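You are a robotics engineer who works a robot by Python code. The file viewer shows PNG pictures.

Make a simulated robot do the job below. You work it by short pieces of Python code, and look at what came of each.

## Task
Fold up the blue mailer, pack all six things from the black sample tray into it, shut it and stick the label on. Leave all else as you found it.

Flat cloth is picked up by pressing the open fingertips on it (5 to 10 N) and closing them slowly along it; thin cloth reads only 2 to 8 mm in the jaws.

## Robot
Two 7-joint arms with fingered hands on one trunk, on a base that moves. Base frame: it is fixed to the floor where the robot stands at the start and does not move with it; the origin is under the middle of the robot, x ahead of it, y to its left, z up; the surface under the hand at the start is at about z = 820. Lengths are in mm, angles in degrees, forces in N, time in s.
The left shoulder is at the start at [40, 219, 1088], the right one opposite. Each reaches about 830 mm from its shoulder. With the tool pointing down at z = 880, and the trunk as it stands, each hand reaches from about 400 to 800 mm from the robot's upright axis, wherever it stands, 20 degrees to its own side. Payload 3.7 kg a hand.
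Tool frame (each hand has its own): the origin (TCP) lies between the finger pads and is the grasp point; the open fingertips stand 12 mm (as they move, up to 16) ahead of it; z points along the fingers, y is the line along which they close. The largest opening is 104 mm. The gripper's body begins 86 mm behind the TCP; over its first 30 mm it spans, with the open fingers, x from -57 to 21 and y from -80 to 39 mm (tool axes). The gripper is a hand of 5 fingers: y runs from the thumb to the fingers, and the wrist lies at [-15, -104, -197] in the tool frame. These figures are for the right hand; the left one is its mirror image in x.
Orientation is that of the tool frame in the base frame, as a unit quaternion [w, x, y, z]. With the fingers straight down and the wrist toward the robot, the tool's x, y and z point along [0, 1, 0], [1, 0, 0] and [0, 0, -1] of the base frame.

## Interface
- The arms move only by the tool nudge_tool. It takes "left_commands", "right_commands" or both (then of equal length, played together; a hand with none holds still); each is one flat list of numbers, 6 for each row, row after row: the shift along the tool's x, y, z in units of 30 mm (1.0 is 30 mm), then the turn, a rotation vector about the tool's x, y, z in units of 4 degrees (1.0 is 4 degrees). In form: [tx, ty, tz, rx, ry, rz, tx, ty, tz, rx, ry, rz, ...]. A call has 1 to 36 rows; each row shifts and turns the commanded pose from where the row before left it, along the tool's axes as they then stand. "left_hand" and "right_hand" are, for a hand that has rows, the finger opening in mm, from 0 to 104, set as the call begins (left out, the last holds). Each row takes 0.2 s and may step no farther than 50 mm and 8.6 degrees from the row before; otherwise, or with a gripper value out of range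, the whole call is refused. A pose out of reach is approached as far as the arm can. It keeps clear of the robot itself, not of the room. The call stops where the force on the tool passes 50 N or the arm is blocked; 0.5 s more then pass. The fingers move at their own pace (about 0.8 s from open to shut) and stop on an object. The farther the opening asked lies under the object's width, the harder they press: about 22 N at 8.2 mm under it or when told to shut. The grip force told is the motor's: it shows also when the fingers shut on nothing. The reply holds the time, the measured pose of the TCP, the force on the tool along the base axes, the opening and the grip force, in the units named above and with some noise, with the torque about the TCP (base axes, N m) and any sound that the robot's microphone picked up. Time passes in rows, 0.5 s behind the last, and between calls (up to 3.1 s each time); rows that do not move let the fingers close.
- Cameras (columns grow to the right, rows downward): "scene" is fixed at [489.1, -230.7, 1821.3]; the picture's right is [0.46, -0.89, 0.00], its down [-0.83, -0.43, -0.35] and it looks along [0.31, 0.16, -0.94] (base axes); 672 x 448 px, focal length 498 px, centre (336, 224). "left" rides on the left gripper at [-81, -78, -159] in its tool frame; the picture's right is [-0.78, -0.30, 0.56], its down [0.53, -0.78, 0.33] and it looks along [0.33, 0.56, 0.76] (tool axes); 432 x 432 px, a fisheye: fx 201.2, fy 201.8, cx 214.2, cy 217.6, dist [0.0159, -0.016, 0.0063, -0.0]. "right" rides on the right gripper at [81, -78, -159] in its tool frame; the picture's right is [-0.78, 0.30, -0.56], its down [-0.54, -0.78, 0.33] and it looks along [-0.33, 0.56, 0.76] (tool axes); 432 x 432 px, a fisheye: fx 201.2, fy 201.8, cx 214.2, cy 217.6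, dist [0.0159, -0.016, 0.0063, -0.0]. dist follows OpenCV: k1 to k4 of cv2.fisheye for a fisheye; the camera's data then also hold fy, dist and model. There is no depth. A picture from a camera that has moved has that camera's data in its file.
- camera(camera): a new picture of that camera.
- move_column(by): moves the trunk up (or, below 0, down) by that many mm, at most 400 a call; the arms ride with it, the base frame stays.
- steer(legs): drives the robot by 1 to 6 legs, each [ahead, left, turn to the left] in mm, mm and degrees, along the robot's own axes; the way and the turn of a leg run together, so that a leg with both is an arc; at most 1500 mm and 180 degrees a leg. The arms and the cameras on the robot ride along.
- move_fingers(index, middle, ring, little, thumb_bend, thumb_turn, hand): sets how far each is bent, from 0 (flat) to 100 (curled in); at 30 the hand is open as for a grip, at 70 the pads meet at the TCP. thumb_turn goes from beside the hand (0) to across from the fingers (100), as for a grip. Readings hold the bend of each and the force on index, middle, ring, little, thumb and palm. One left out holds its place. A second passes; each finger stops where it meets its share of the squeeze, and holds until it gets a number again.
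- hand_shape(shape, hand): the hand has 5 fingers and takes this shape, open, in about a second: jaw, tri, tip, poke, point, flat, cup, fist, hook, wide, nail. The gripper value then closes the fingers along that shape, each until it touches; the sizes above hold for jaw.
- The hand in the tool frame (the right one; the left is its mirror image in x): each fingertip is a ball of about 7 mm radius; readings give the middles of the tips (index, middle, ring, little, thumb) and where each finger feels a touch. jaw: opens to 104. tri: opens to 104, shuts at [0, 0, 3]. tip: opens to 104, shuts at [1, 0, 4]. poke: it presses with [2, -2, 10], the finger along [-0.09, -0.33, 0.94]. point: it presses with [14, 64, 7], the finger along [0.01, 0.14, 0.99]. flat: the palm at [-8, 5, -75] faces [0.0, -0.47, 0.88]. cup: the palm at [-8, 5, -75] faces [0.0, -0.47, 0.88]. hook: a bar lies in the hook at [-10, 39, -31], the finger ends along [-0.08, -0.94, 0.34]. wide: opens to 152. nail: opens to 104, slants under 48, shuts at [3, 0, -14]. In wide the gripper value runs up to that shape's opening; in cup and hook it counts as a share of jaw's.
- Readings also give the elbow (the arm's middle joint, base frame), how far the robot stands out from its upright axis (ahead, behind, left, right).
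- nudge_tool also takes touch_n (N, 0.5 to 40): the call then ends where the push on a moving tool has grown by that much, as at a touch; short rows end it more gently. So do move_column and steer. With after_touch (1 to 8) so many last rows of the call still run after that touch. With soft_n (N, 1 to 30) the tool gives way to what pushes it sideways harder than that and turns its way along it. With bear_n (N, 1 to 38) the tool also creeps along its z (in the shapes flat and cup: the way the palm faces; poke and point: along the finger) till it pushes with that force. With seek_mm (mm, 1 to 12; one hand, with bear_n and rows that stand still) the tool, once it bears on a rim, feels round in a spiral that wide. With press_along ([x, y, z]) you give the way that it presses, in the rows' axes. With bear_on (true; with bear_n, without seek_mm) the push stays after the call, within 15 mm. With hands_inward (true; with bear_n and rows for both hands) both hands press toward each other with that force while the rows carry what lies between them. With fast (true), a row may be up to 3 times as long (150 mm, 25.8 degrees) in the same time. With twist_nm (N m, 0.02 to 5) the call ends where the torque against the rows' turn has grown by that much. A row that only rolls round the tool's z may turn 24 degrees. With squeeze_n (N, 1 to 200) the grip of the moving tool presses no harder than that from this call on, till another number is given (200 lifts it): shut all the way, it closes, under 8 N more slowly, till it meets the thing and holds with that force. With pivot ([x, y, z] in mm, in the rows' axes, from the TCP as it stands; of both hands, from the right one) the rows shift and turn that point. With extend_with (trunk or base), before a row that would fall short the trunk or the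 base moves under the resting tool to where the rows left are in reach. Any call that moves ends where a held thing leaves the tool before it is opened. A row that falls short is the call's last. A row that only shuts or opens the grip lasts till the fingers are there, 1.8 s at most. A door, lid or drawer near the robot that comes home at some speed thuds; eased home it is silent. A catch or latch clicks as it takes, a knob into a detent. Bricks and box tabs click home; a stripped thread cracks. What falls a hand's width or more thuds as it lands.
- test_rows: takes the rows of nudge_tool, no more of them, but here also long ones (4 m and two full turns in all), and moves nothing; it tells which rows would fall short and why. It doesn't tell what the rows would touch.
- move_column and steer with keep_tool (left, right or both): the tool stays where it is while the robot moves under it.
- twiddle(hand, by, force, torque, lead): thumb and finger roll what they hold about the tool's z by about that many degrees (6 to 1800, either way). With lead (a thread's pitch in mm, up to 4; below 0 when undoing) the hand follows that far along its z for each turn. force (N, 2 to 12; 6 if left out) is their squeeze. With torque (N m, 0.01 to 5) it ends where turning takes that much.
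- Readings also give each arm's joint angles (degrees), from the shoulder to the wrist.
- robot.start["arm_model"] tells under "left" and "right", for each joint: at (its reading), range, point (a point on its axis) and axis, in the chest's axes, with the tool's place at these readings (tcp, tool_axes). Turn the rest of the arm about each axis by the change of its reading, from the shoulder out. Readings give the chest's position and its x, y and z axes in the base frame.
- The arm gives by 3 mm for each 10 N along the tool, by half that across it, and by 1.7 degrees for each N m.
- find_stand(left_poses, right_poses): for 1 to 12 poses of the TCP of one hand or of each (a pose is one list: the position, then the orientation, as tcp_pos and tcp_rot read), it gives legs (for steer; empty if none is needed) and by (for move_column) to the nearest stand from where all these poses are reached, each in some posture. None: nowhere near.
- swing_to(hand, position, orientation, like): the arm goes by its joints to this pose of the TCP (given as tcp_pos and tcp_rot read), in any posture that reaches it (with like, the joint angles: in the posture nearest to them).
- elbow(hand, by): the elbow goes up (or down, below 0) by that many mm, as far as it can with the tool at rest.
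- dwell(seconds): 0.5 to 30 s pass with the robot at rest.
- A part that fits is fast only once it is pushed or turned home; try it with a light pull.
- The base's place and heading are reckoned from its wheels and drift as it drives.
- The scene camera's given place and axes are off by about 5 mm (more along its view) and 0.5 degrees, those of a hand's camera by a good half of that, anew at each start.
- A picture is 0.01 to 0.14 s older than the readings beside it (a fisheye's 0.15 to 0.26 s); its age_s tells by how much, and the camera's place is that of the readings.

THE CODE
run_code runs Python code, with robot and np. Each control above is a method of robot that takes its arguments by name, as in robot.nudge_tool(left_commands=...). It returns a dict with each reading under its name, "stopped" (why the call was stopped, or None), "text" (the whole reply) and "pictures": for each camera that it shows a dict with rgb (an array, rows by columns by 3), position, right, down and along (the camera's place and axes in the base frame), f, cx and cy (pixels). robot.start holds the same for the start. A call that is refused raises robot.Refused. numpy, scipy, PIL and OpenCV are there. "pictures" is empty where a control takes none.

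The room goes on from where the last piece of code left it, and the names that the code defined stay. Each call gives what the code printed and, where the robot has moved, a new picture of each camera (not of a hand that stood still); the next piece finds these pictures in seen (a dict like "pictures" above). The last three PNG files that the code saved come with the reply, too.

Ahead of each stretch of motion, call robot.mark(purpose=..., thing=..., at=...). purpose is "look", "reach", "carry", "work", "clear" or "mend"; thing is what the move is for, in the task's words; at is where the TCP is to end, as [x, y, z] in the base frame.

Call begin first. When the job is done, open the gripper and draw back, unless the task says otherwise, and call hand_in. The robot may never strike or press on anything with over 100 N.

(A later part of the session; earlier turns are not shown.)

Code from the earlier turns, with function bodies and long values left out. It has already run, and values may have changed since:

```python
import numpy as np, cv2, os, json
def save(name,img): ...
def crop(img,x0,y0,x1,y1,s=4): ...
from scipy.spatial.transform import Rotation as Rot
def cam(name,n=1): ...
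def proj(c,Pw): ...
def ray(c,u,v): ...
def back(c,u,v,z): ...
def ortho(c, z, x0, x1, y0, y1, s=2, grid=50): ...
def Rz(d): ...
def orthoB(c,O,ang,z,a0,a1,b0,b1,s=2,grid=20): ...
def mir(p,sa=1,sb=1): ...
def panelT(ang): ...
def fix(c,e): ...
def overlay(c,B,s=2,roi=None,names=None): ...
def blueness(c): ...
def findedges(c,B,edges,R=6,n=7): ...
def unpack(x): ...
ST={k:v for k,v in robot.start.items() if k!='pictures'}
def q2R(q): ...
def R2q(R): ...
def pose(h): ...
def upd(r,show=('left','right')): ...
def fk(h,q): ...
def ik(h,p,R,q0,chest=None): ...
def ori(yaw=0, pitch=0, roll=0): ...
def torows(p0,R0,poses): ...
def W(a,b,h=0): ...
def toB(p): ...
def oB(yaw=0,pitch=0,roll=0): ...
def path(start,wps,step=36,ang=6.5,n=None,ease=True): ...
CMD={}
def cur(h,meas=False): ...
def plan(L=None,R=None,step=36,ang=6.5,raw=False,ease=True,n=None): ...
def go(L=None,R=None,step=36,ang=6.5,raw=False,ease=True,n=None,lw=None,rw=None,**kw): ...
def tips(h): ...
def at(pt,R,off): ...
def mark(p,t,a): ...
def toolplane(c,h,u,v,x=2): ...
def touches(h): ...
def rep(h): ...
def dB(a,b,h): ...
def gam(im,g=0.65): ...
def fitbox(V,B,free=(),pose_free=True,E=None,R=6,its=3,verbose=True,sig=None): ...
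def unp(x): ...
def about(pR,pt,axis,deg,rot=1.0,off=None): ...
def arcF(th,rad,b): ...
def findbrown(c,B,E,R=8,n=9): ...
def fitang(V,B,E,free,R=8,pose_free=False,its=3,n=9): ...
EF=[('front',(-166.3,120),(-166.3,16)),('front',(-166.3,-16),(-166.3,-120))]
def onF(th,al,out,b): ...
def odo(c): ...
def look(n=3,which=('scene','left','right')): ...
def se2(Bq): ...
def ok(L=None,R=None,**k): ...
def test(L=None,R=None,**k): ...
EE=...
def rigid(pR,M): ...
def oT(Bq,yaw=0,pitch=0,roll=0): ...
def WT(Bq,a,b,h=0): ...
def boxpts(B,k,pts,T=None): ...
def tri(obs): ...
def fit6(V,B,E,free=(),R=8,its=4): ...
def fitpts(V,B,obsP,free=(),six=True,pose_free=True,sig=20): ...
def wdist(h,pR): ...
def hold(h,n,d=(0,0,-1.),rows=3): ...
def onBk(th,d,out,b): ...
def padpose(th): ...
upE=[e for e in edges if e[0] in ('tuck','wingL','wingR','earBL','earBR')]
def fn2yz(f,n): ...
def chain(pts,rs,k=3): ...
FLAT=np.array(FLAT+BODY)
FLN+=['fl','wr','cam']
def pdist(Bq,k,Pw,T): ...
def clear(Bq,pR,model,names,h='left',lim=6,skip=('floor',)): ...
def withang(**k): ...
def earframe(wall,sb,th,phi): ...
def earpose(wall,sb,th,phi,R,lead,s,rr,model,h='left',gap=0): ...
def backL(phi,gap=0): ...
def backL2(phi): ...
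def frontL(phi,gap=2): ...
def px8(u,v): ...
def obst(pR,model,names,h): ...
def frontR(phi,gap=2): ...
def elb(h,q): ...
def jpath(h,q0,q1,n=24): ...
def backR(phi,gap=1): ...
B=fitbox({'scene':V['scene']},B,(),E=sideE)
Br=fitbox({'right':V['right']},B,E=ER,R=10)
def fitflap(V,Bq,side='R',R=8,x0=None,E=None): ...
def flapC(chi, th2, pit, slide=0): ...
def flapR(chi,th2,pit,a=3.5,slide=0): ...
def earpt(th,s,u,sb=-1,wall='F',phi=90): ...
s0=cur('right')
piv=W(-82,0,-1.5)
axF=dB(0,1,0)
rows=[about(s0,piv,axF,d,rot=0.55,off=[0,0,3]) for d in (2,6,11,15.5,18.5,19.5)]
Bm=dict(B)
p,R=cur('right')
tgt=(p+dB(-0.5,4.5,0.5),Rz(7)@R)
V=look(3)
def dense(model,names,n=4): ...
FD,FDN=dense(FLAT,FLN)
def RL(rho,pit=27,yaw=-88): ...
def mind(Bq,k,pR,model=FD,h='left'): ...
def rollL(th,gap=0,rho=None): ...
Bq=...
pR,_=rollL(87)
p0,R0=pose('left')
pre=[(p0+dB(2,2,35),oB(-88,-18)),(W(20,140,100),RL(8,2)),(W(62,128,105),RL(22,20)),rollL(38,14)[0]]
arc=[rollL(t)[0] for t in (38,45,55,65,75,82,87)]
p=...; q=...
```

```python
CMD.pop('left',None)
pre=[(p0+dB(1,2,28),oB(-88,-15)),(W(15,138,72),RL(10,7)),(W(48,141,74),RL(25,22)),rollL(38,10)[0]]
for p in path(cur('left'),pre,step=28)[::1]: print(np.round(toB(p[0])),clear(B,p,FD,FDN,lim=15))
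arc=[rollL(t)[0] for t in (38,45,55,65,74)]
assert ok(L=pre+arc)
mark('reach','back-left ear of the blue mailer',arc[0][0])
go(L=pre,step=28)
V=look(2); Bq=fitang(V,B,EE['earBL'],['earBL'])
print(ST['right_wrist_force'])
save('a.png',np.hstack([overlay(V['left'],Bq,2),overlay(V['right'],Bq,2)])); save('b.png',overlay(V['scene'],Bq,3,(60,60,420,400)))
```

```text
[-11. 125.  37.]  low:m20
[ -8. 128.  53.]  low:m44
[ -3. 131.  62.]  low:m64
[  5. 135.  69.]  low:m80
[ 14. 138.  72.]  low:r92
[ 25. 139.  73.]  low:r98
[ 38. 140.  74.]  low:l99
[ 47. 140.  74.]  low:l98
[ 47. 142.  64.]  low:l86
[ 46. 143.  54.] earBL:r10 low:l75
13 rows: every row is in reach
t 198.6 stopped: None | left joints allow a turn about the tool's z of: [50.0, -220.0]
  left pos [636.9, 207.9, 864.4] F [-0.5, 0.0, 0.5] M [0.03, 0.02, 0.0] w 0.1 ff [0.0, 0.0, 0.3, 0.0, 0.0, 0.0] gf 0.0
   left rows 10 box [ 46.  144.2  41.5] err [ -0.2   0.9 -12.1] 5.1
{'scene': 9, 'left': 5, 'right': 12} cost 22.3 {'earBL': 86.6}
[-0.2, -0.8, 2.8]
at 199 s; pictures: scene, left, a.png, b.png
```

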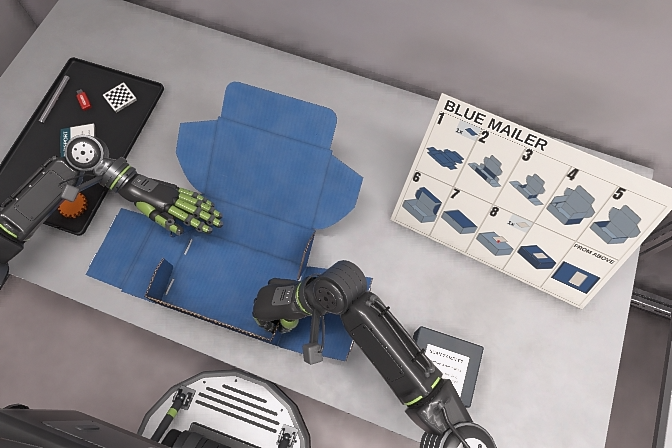

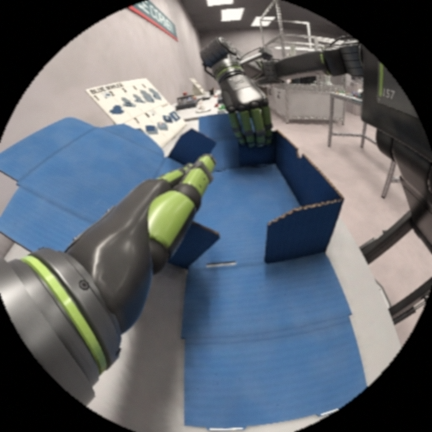

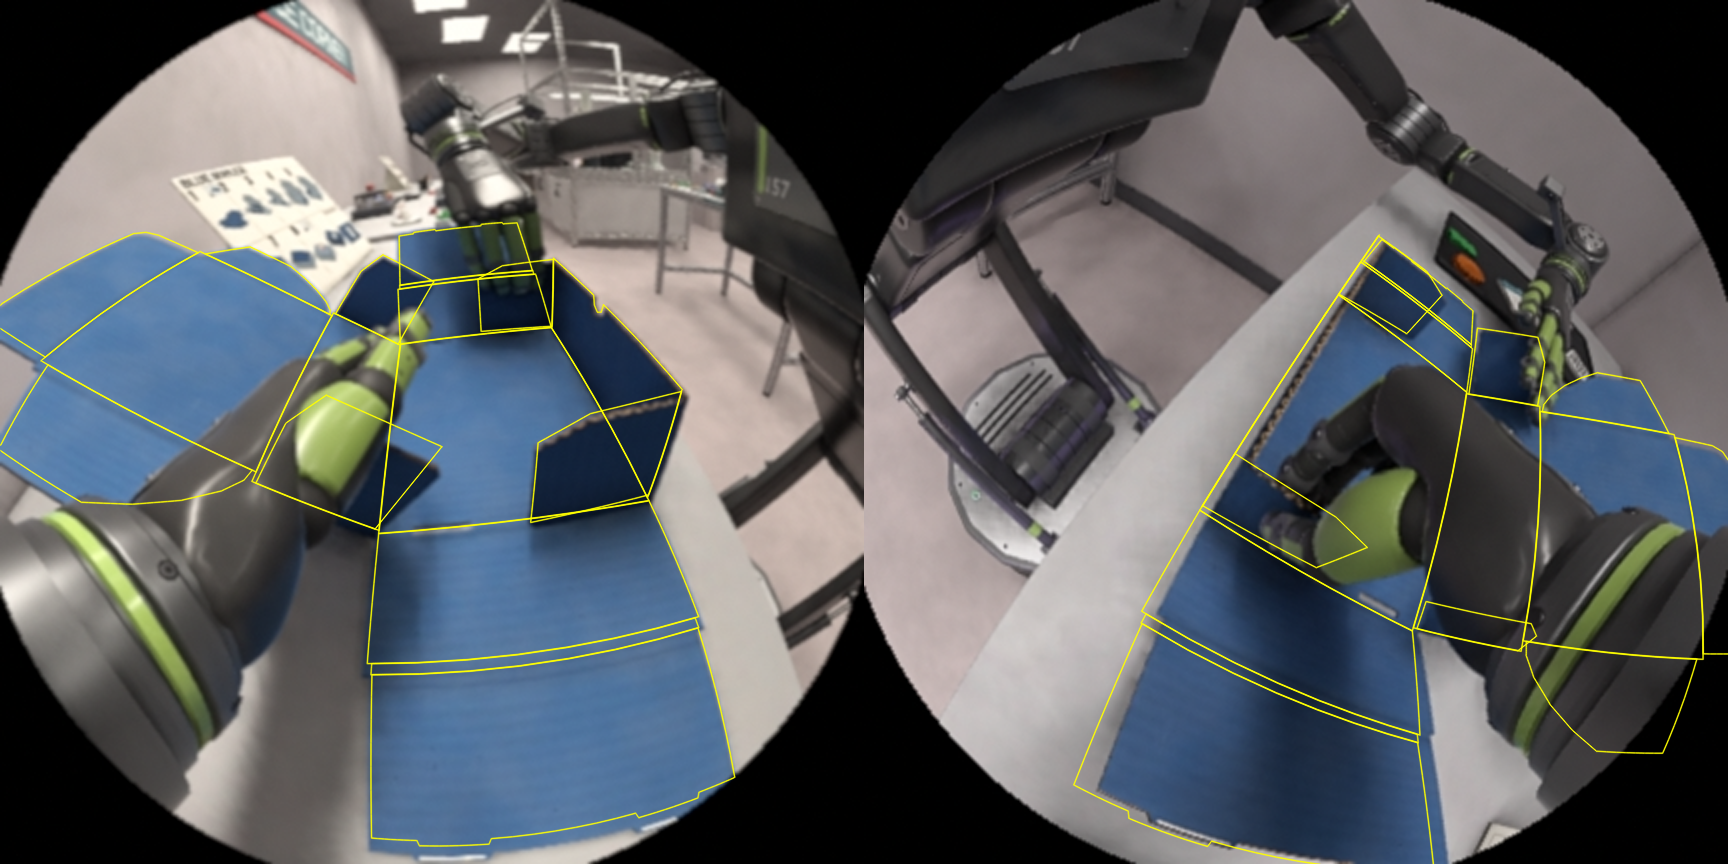

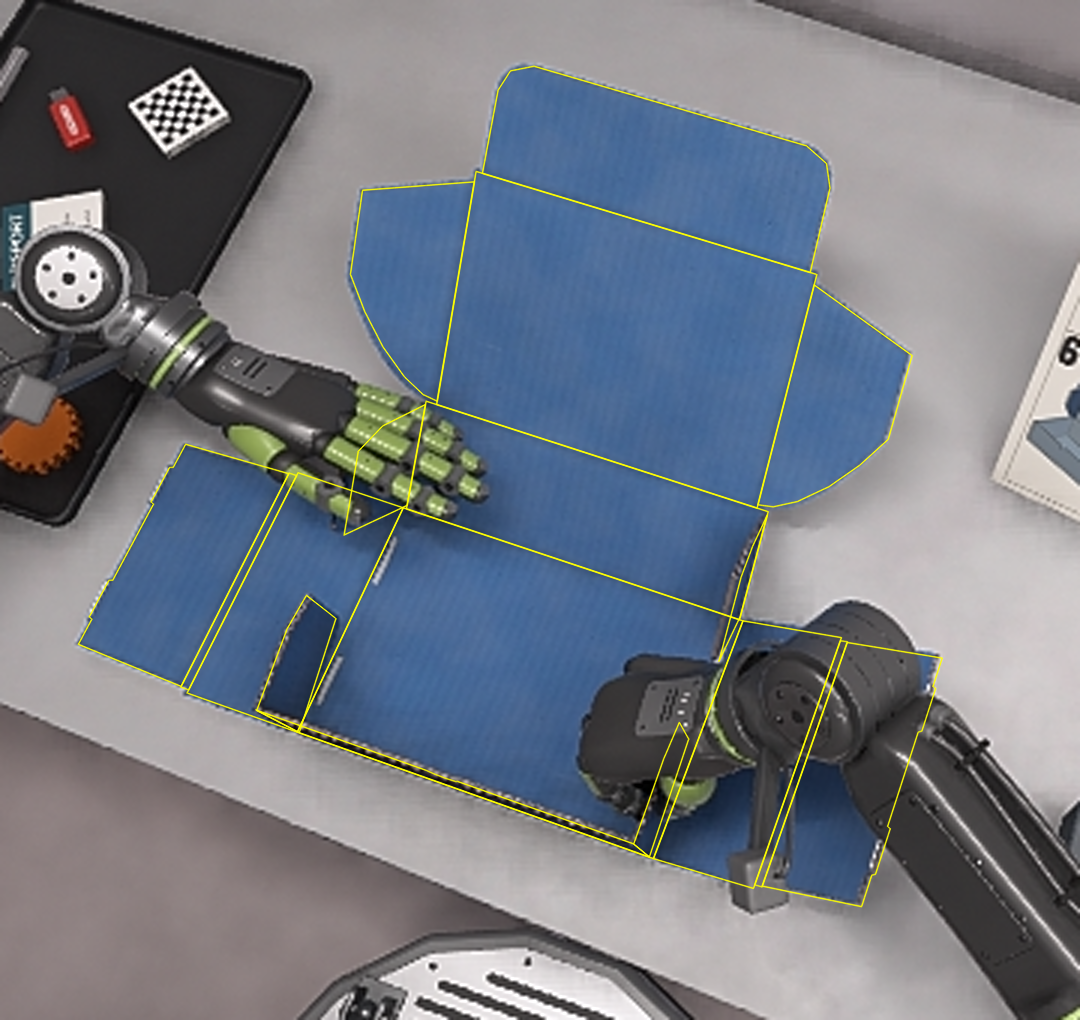

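```python
c=V['left']
for ph in (68,72,76,80):
    print(ph,np.round(proj(c,boxpts(withang(earBL=ph),'earBL',[(89,207)]))*2))
save('a.png',crop(gam(c['rgb'],0.7) if False else c['rgb'],150,170,270,290,7))
touches('left'); print(np.round(toB(pose('left')[0]),1), clear(withang(earBL=74),pose('left'),FD,FDN,lim=14))
```

```text
68 [[436. 491.]]
72 [[438. 480.]]
76 [[439. 470.]]
80 [[440. 460.]]
   left_touch: [-, -, [30.6, 38.1, -64.0], -, -]
    finger 2 box [110.8 136.2  88.6]
[ 46.  144.2  41.5] earBL:r-1 low:l56
at 199 s; pictures: a.png
```

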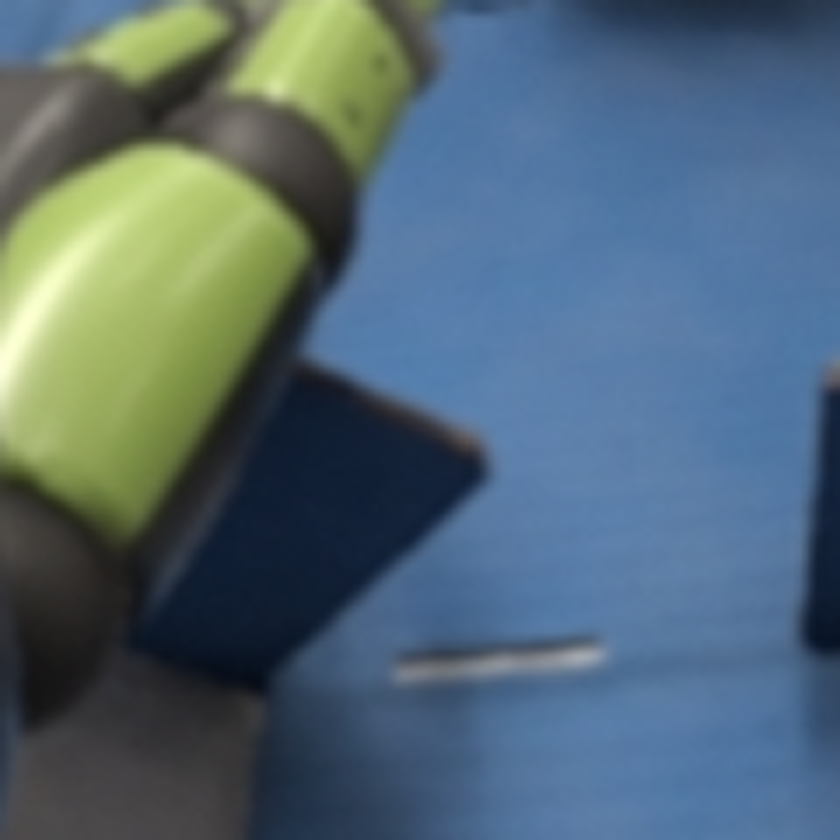

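```python
CMD.pop('left',None)
def rollL2(t,dh=-2.5,db=None,rho=None):
    p,R=rollL(t,dh,rho)[0]; db=np.interp(t,[38,75],[1,-3]) if db is None else db; return (p+dB(0,db,0),R)
arc=[rollL2(t) for t in (45,55,65,74,79)]
mark('work','back wall of the blue mailer',rollL2(87)[0])
go(L=arc,step=9,ang=4); touches('left'); print(ST['right_wrist_force'])
V=look(3); Bq=fitbox({'scene':V['scene']},withang(back=79),free=['back','lid'],pose_free=False,E=upE,R=14)
save('a.png',np.hstack([overlay(V['left'],Bq,2),overlay(V['right'],Bq,2)])); save('b.png',overlay(V['scene'],Bq,3,(60,60,420,400)))
```

```text
t 200.6 stopped: None | left joints allow a turn about the tool's z of: [140.0, -190.0]
  left pos [586.7, 195.9, 844.7] F [0.5, 0.9, 0.2] M [0.0, -0.06, 0.03] w 0.1 ff [0.0, 0.0, 0.0, 1.2, 0.0, 0.0] gf 0.1
   left rows 8 box [ -5.4 140.   21.8] err [-0.5 -0.4  0.9] 0.4
   left_touch: [-, -, -, [50.9, 36.2, -61.7], -]
    finger 3 box [ 58.  137.8  82.5]
[-0.3, -0.9, 2.1]
{'scene': 46} cost 8.1 [613.23  58.38   8.7   77.45  -2.82]
at 201 s; pictures: scene, left, a.png, b.png
```

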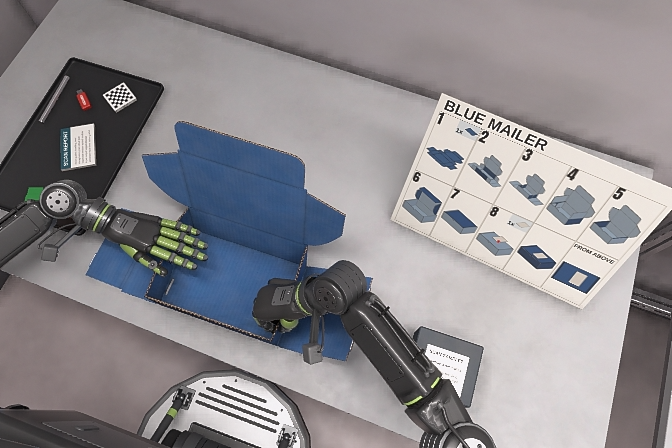

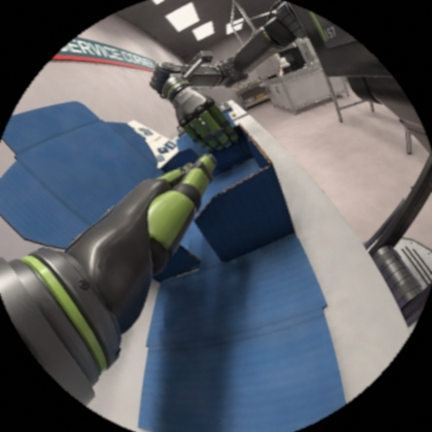

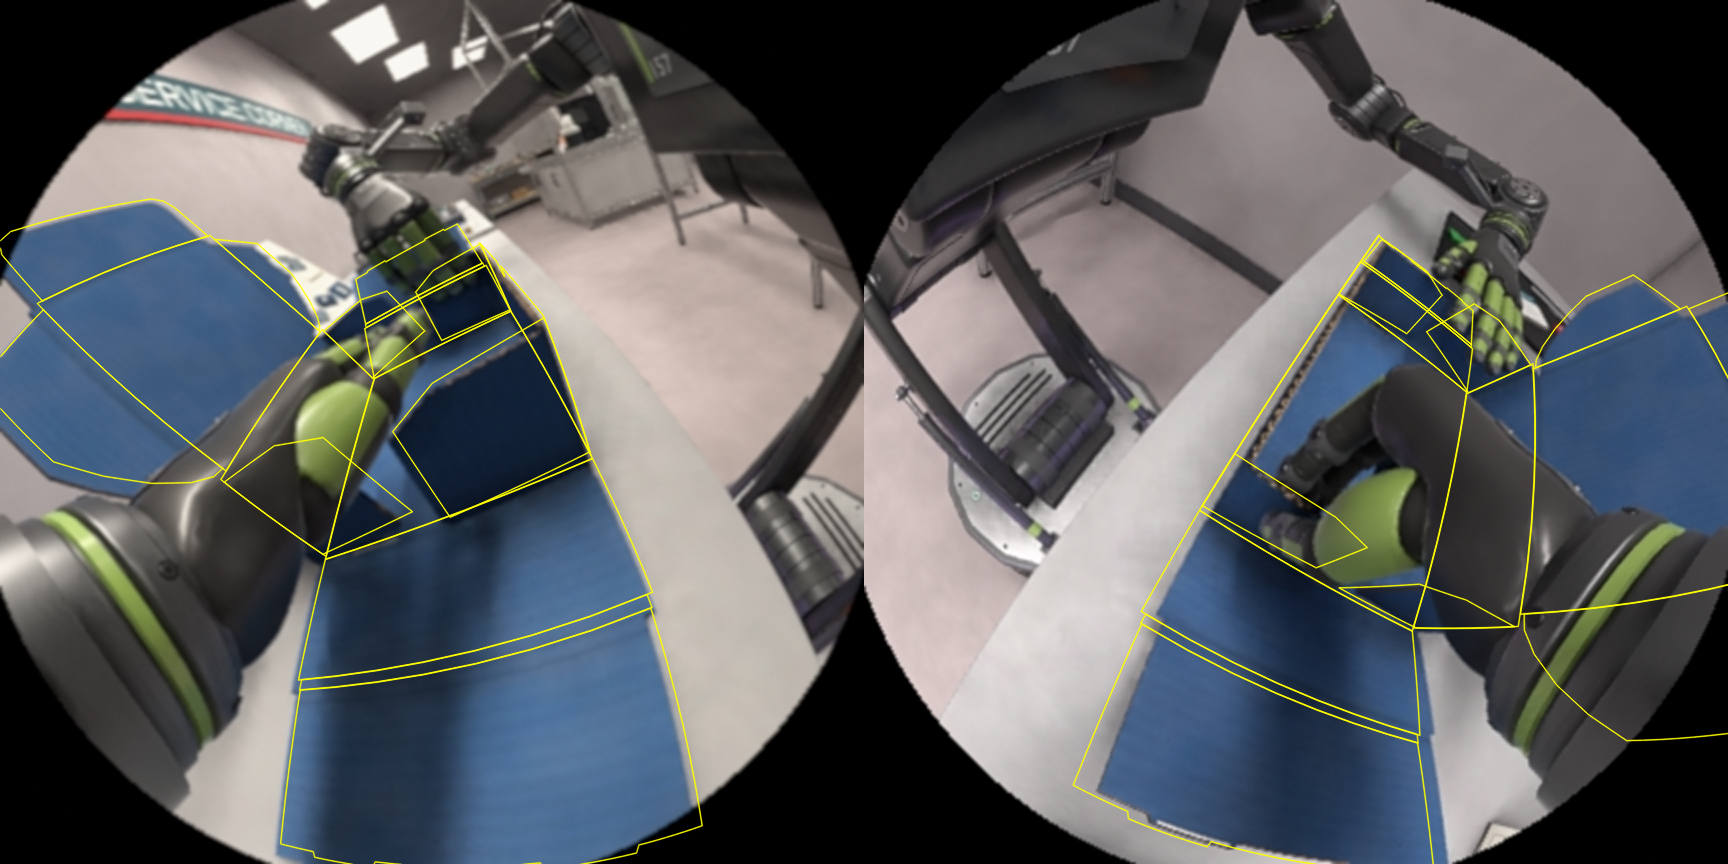

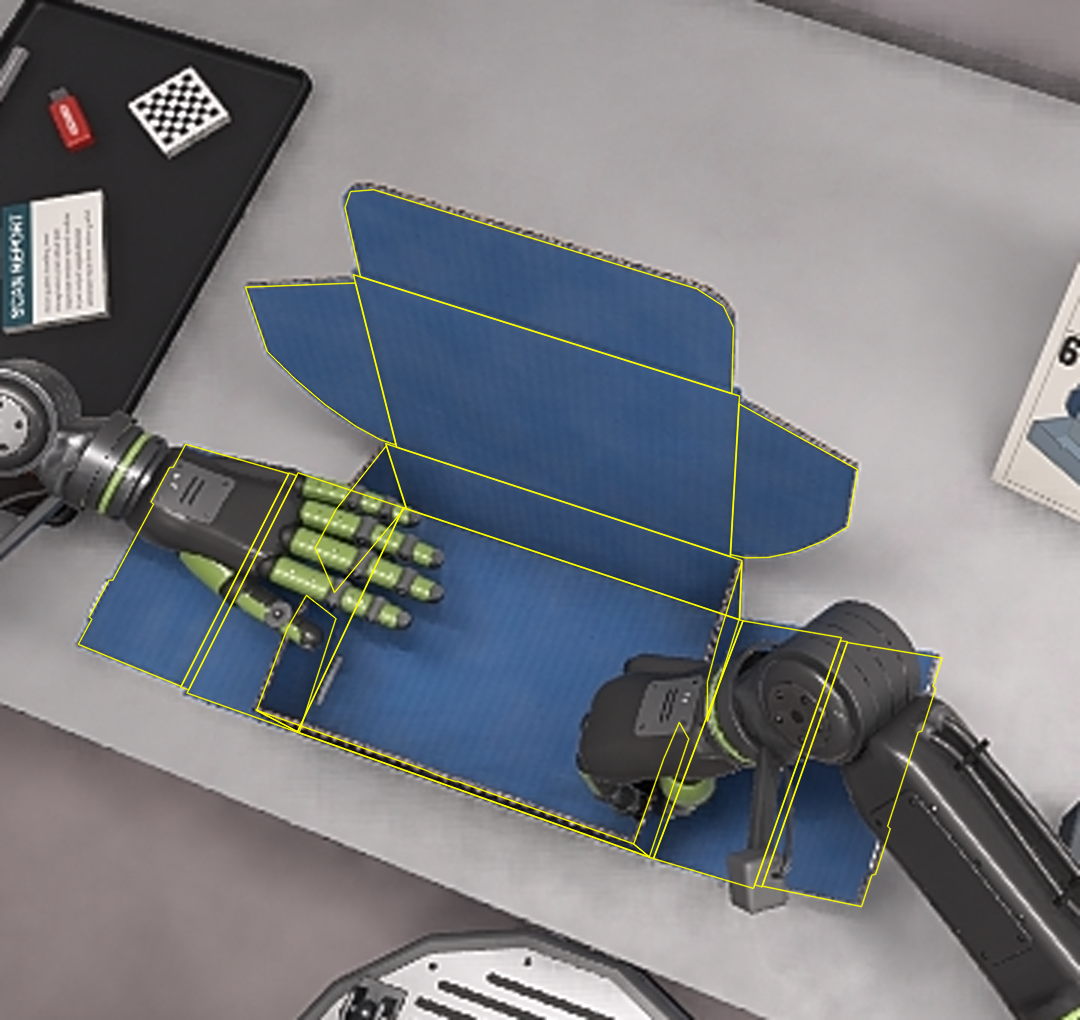

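```python
LC=np.array([50.9,36.2,-61.7])
print(np.round(toB(pose('left')[0]+pose('left')[1]@LC),1))
Bq=withang(back=88,earBL=74)
w1=at(W(49,137,79.5),RL(9),LC); w2=at(W(43,136,76.3),RL(5.5),LC); w3=at(W(42,136,75.5),RL(2),LC)
for w in (w1,w2,w3): print(clear(Bq,w,FD,FDN,lim=12),np.round(toB(w[0]+w[1]@np.array([-37,40,-55.])),1))
mark('work','front and back walls of the blue mailer (hold them upright)',w2[0])
go(L=[w1,w2,w3],step=3.5,ang=1.5,ease=False,touch_n=3); touches('left'); print(ST['right_wrist_force'])
V=look(3); Bq=fitbox({'scene':V['scene']},withang(back=87,lid=-3),free=['back','lid'],pose_free=False,E=upE,R=14)
fitang({'scene':V['scene']},B,EF,['front'])
save('a.png',np.hstack([overlay(V['left'],Bq,2),overlay(V['right'],Bq,2)])); save('b.png',overlay(V['scene'],Bq,3,(60,60,420,400)))
```

```text
[ 58.  137.8  82.5]
earFL:t4 earBL:l2 low:l66 [-38.2 127.5  89. ]
earFL:t-5 earBL:l-0 low:t63 [-44.6 126.5  80.5]
earFL:t-10 earBL:l-1 low:t58 [-45.7 126.5  74.3]
t 202.7 stopped: stopped in row 8 (left hand): the force on the tool changed by as much as was asked; the commanded pose now lies on the row's line, as far along as the tool got | left joints allow a turn about the tool's z of: [150.0, -180.0] / stopped in row 8 (left hand): the force on the tool changed by as much as was asked; the commanded pose now lies on the row's line, as far along as the tool got
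  left pos [577.6, 193.5, 835.2] F [0.1, 1.2, 4.6] M [-0.03, 0.0, -0.02] w 0.1 ff [0.0, 0.0, 0.0, 1.4, 2.6, 0.0] gf 0.2
   left rows 8 box [-14.8 139.   12.3] err [-3.3 -0.   6.4] 2.3
   left_touch: [-, -, -, [52.7, 32.9, -65.1], [-33.1, 30.7, -54.8]]
    finger 3 box [ 43.1 141.4  81.1]
    finger 4 box [-43.1 135.7  77.3]
[0.0, -1.4, 1.1]
{'scene': 44} cost 8.0 [613.23  58.38   8.7   79.86  -3.03]
{'scene': 18} cost 0.5 {'front': 89.2}
at 203 s; pictures: scene, left, a.png, b.png
```

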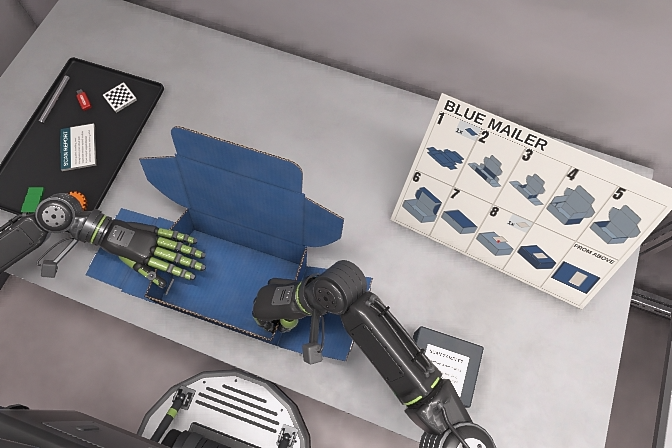

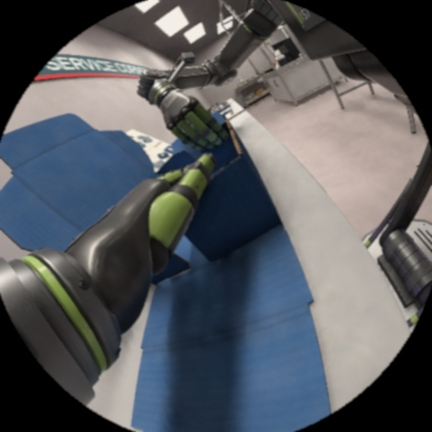

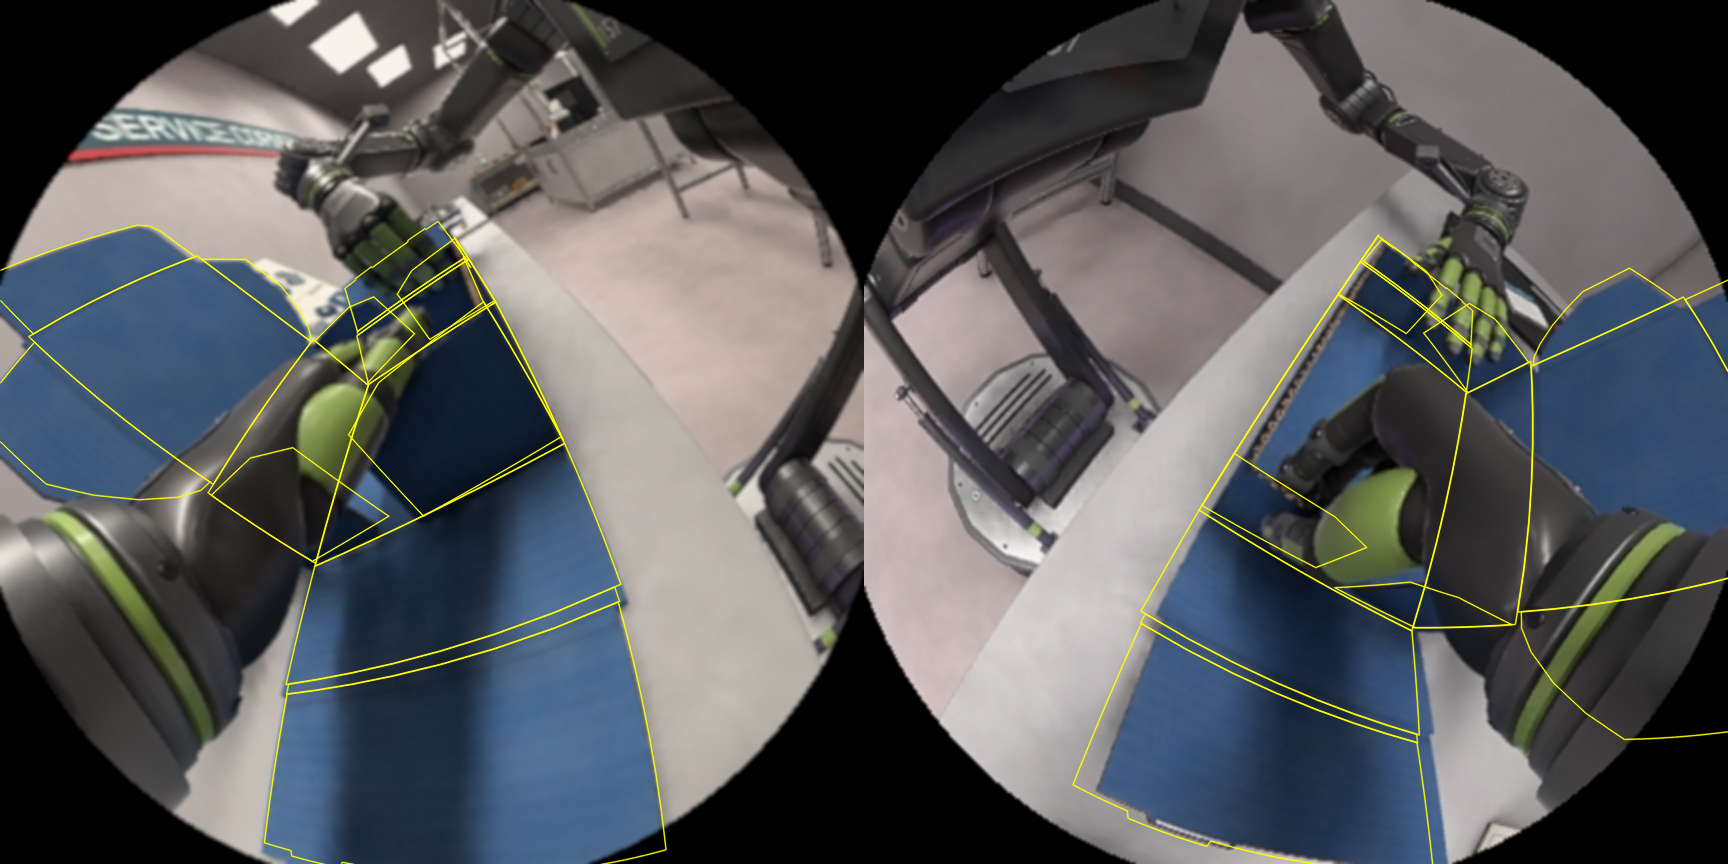

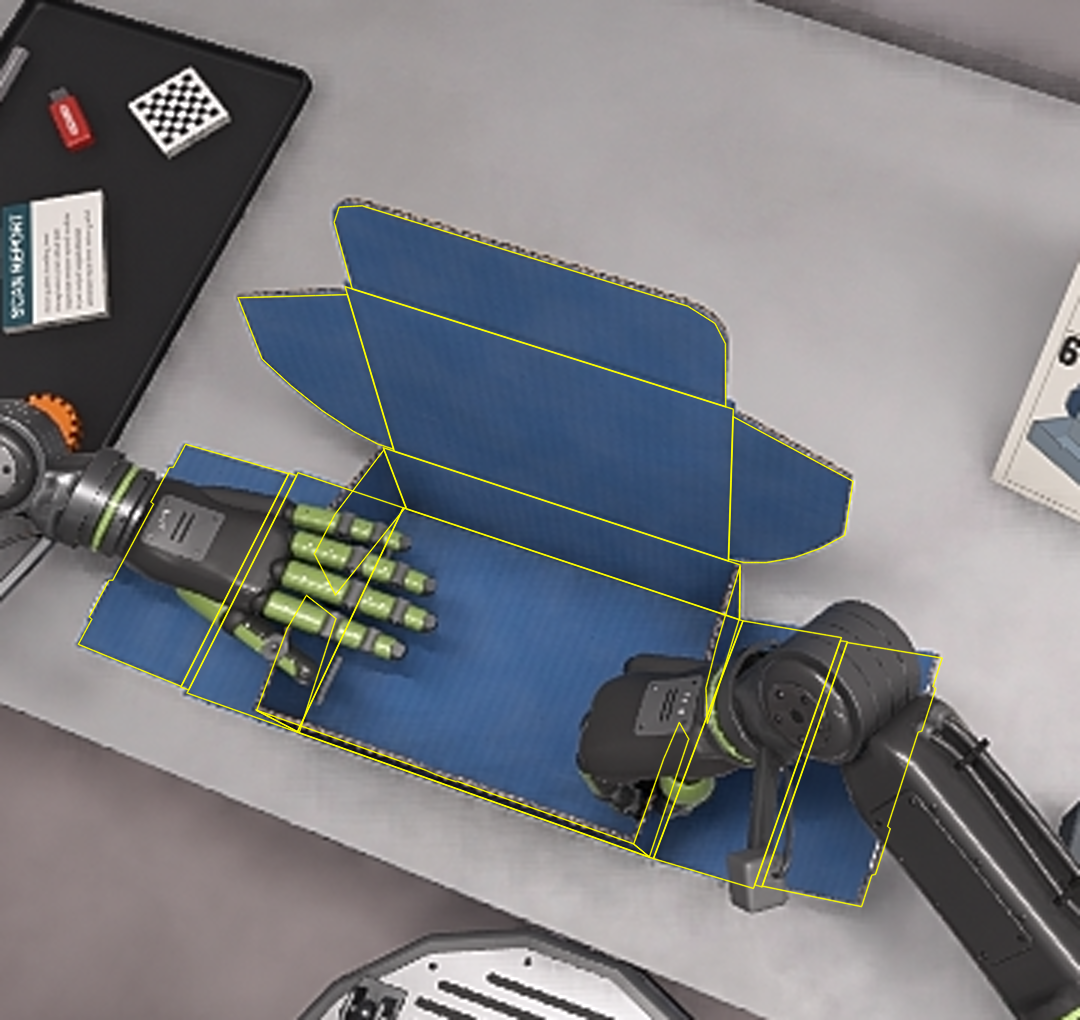

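```python
CMD.pop('left',None)
p,R=pose('left'); LC=np.array([52.7,32.9,-65.1]); TC=np.array([-33.1,30.7,-54.8])
def rb(d): return Rot.from_rotvec(dB(0,1,0)*np.radians(d)).as_matrix()
c0=p+R@LC
w1=at(c0+dB(-3,-1,-0.5),rb(2)@R,LC); w2=at(c0+dB(-10,-4,-5.2),rb(4.6)@R,LC); w3=at(c0+dB(-10.5,-4,-6.3),rb(4.4)@R,LC)
for w in (w1,w2,w3): print(np.round(toB(w[0]+w[1]@TC),1),np.round(toB(w[0]+w[1]@LC),1))
go(L=[w1,w2,w3],step=3.5,ang=1.5,ease=False,touch_n=7); touches('left'); print(ST['right_wrist_force'])
V=look(3); Bq=fitbox({'scene':V['scene']},withang(back=87,lid=-3),free=['back','lid'],pose_free=False,E=upE,R=14)
fitang({'scene':V['scene']},B,EF,['front'])
save('a.png',np.hstack([overlay(V['left'],Bq,2),overlay(V['right'],Bq,2)])); save('b.png',overlay(V['scene'],Bq,3,(60,60,420,400)))
```

```text
[-46.1 134.7  79.8] [ 40.1 140.4  80.6]
[-53.1 131.7  79.1] [ 33.1 137.4  75.9]
[-53.6 131.7  77.7] [ 32.6 137.4  74.8]
t 204.5 stopped: None | left joints allow a turn about the tool's z of: [150.0, -180.0]
  left pos [562.2, 186.3, 833.4] F [0.4, 0.2, 4.8] M [-0.03, -0.01, -0.02] w 0.1 ff [0.1, 0.1, 0.0, 1.7, 3.7, 0.0] gf 0.0
   left rows 6 box [-31.1 134.2  10.5] err [-0.6 -0.9 -0.1] 1.1
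   left_touch: [-, -, -, [53.4, 27.2, -68.6], [-30.3, 28.9, -55.7]]
    finger 3 box [ 31.2 143.2  76.3]
    finger 4 box [-52.9 133.   76.7]
[0.3, 0.0, -0.4]
{'scene': 45} cost 12.0 [613.23  58.38   8.7   82.23  -3.71]
{'scene': 18} cost 1.6 {'front': 88.3}
at 204 s; pictures: scene, left, a.png, b.png
```

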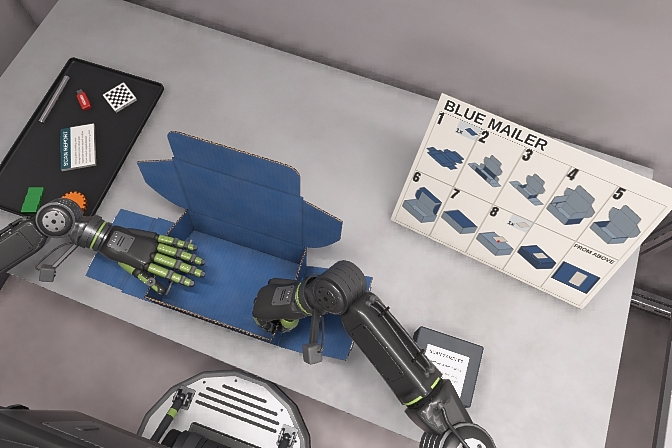

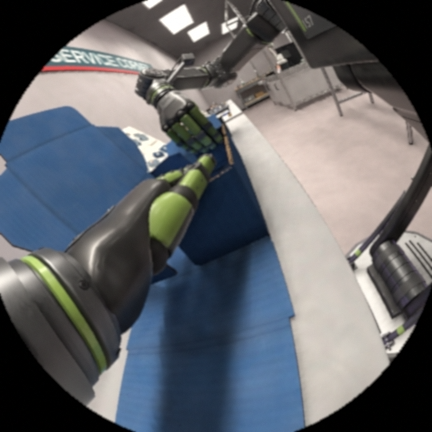

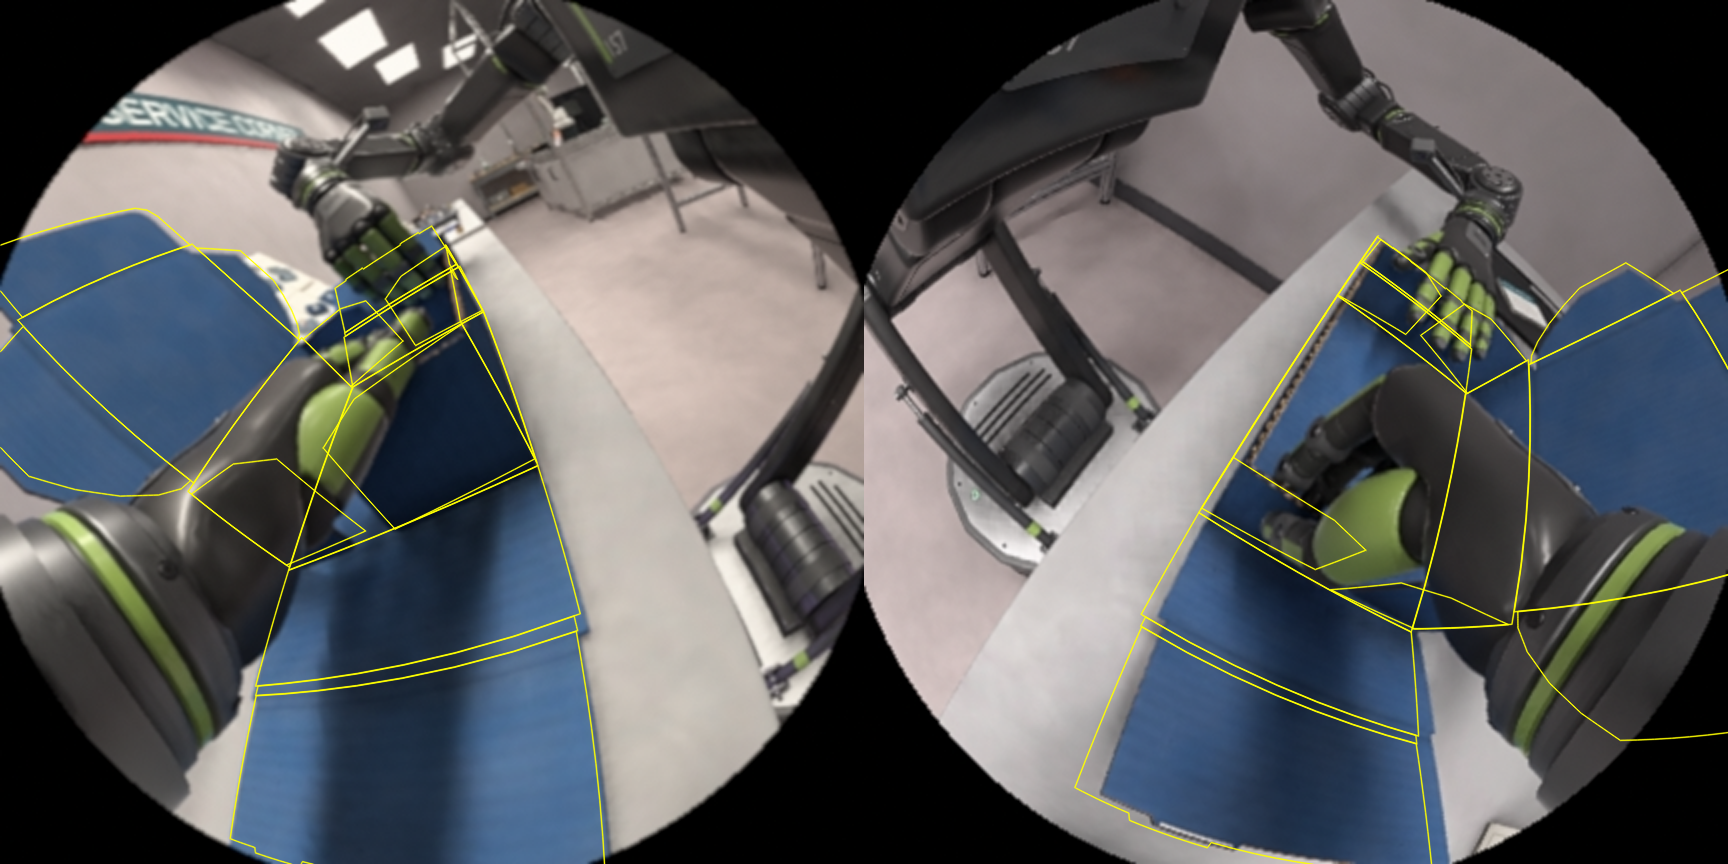

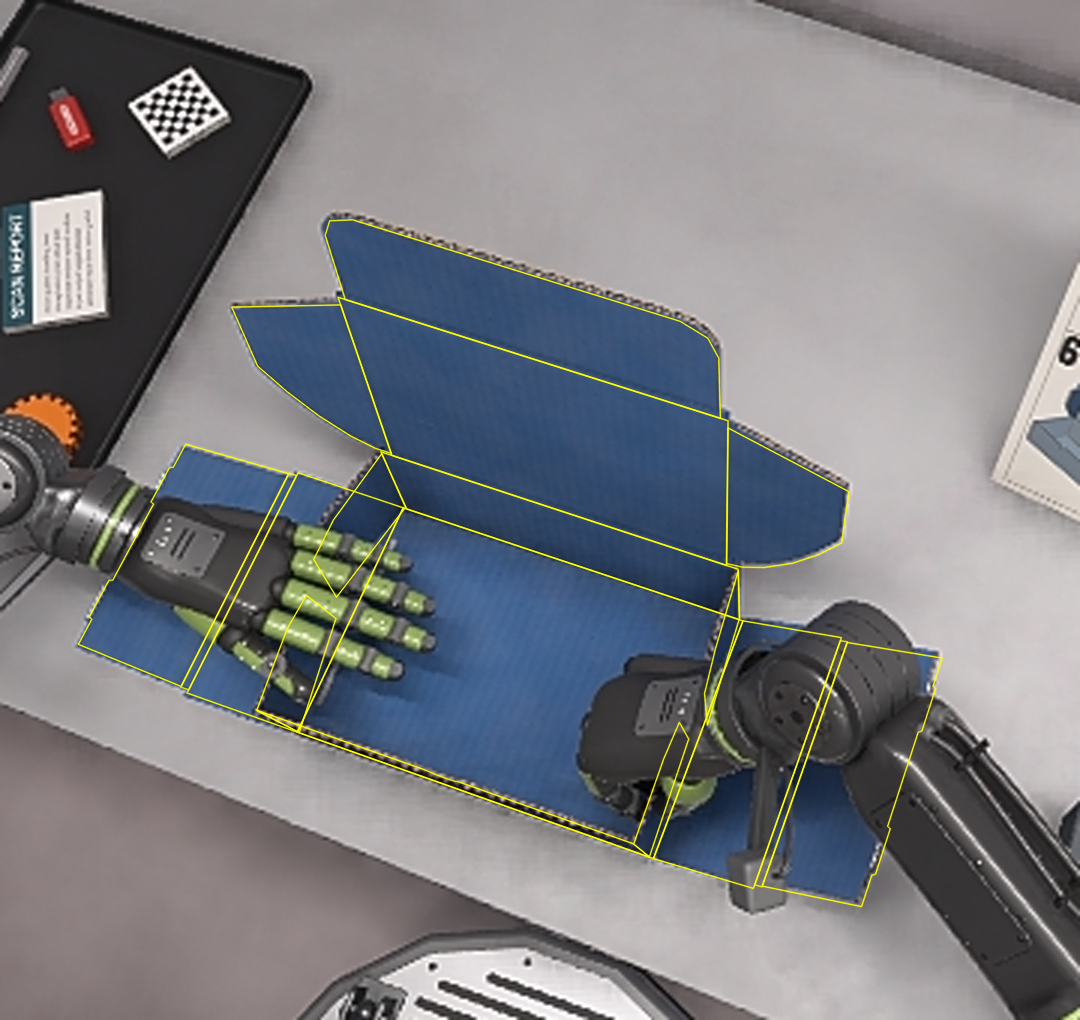

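```python
p,R=cur('left'); TC=np.array([-30.3,28.9,-55.7]); c0=p+R@TC
w=[at(c0+dB(0.5,0,-0.3),rb(1)@R,TC),at(c0+dB(1,0,-0.6),rb(2)@R,TC)]; w=w+[w[-1]]*3
go(L=w,raw=True,bear_n=10,bear_on=True,press_along=[float(v) for v in R.T@np.array([0,0,-1.])]); touches('left'); print(ST['right_wrist_force'])
V=look(3); Bq=fitbox({'scene':V['scene']},withang(back=86,lid=-3),free=['back','lid'],pose_free=False,E=upE,R=14)
fitang({'scene':V['scene']},B,EF,['front'])
save('a.png',np.hstack([overlay(V['left'],Bq,2),overlay(V['right'],Bq,2)])); save('b.png',overlay(V['scene'],Bq,3,(60,60,420,400)))
```

```text
t 205.7 stopped: None | left joints allow a turn about the tool's z of: [150.0, -180.0]
  left pos [560.7, 185.6, 833.3] F [-1.2, 0.7, 9.3] M [-0.01, -0.28, 0.08] w 0.1 ff [0.0, 0.0, 0.1, 5.1, 5.9, 0.1] gf 0.1
   left rows 5 box [-32.7 133.7  10.4] err [-0.8 -1.4  1. ] 1.6
   left_touch: [-, -, -, [52.3, 27.5, -70.9], [-29.8, 30.8, -56.0]]
    finger 3 box [ 30.8 143.7  76.6]
    finger 4 box [-51.8 131.7  78.2]
[1.3, 0.3, -0.4]
{'scene': 44} cost 8.0 [613.23  58.38   8.7   82.97  -3.43]
{'scene': 18} cost 0.9 {'front': 88.4}
at 206 s; pictures: scene, a.png, b.png
```

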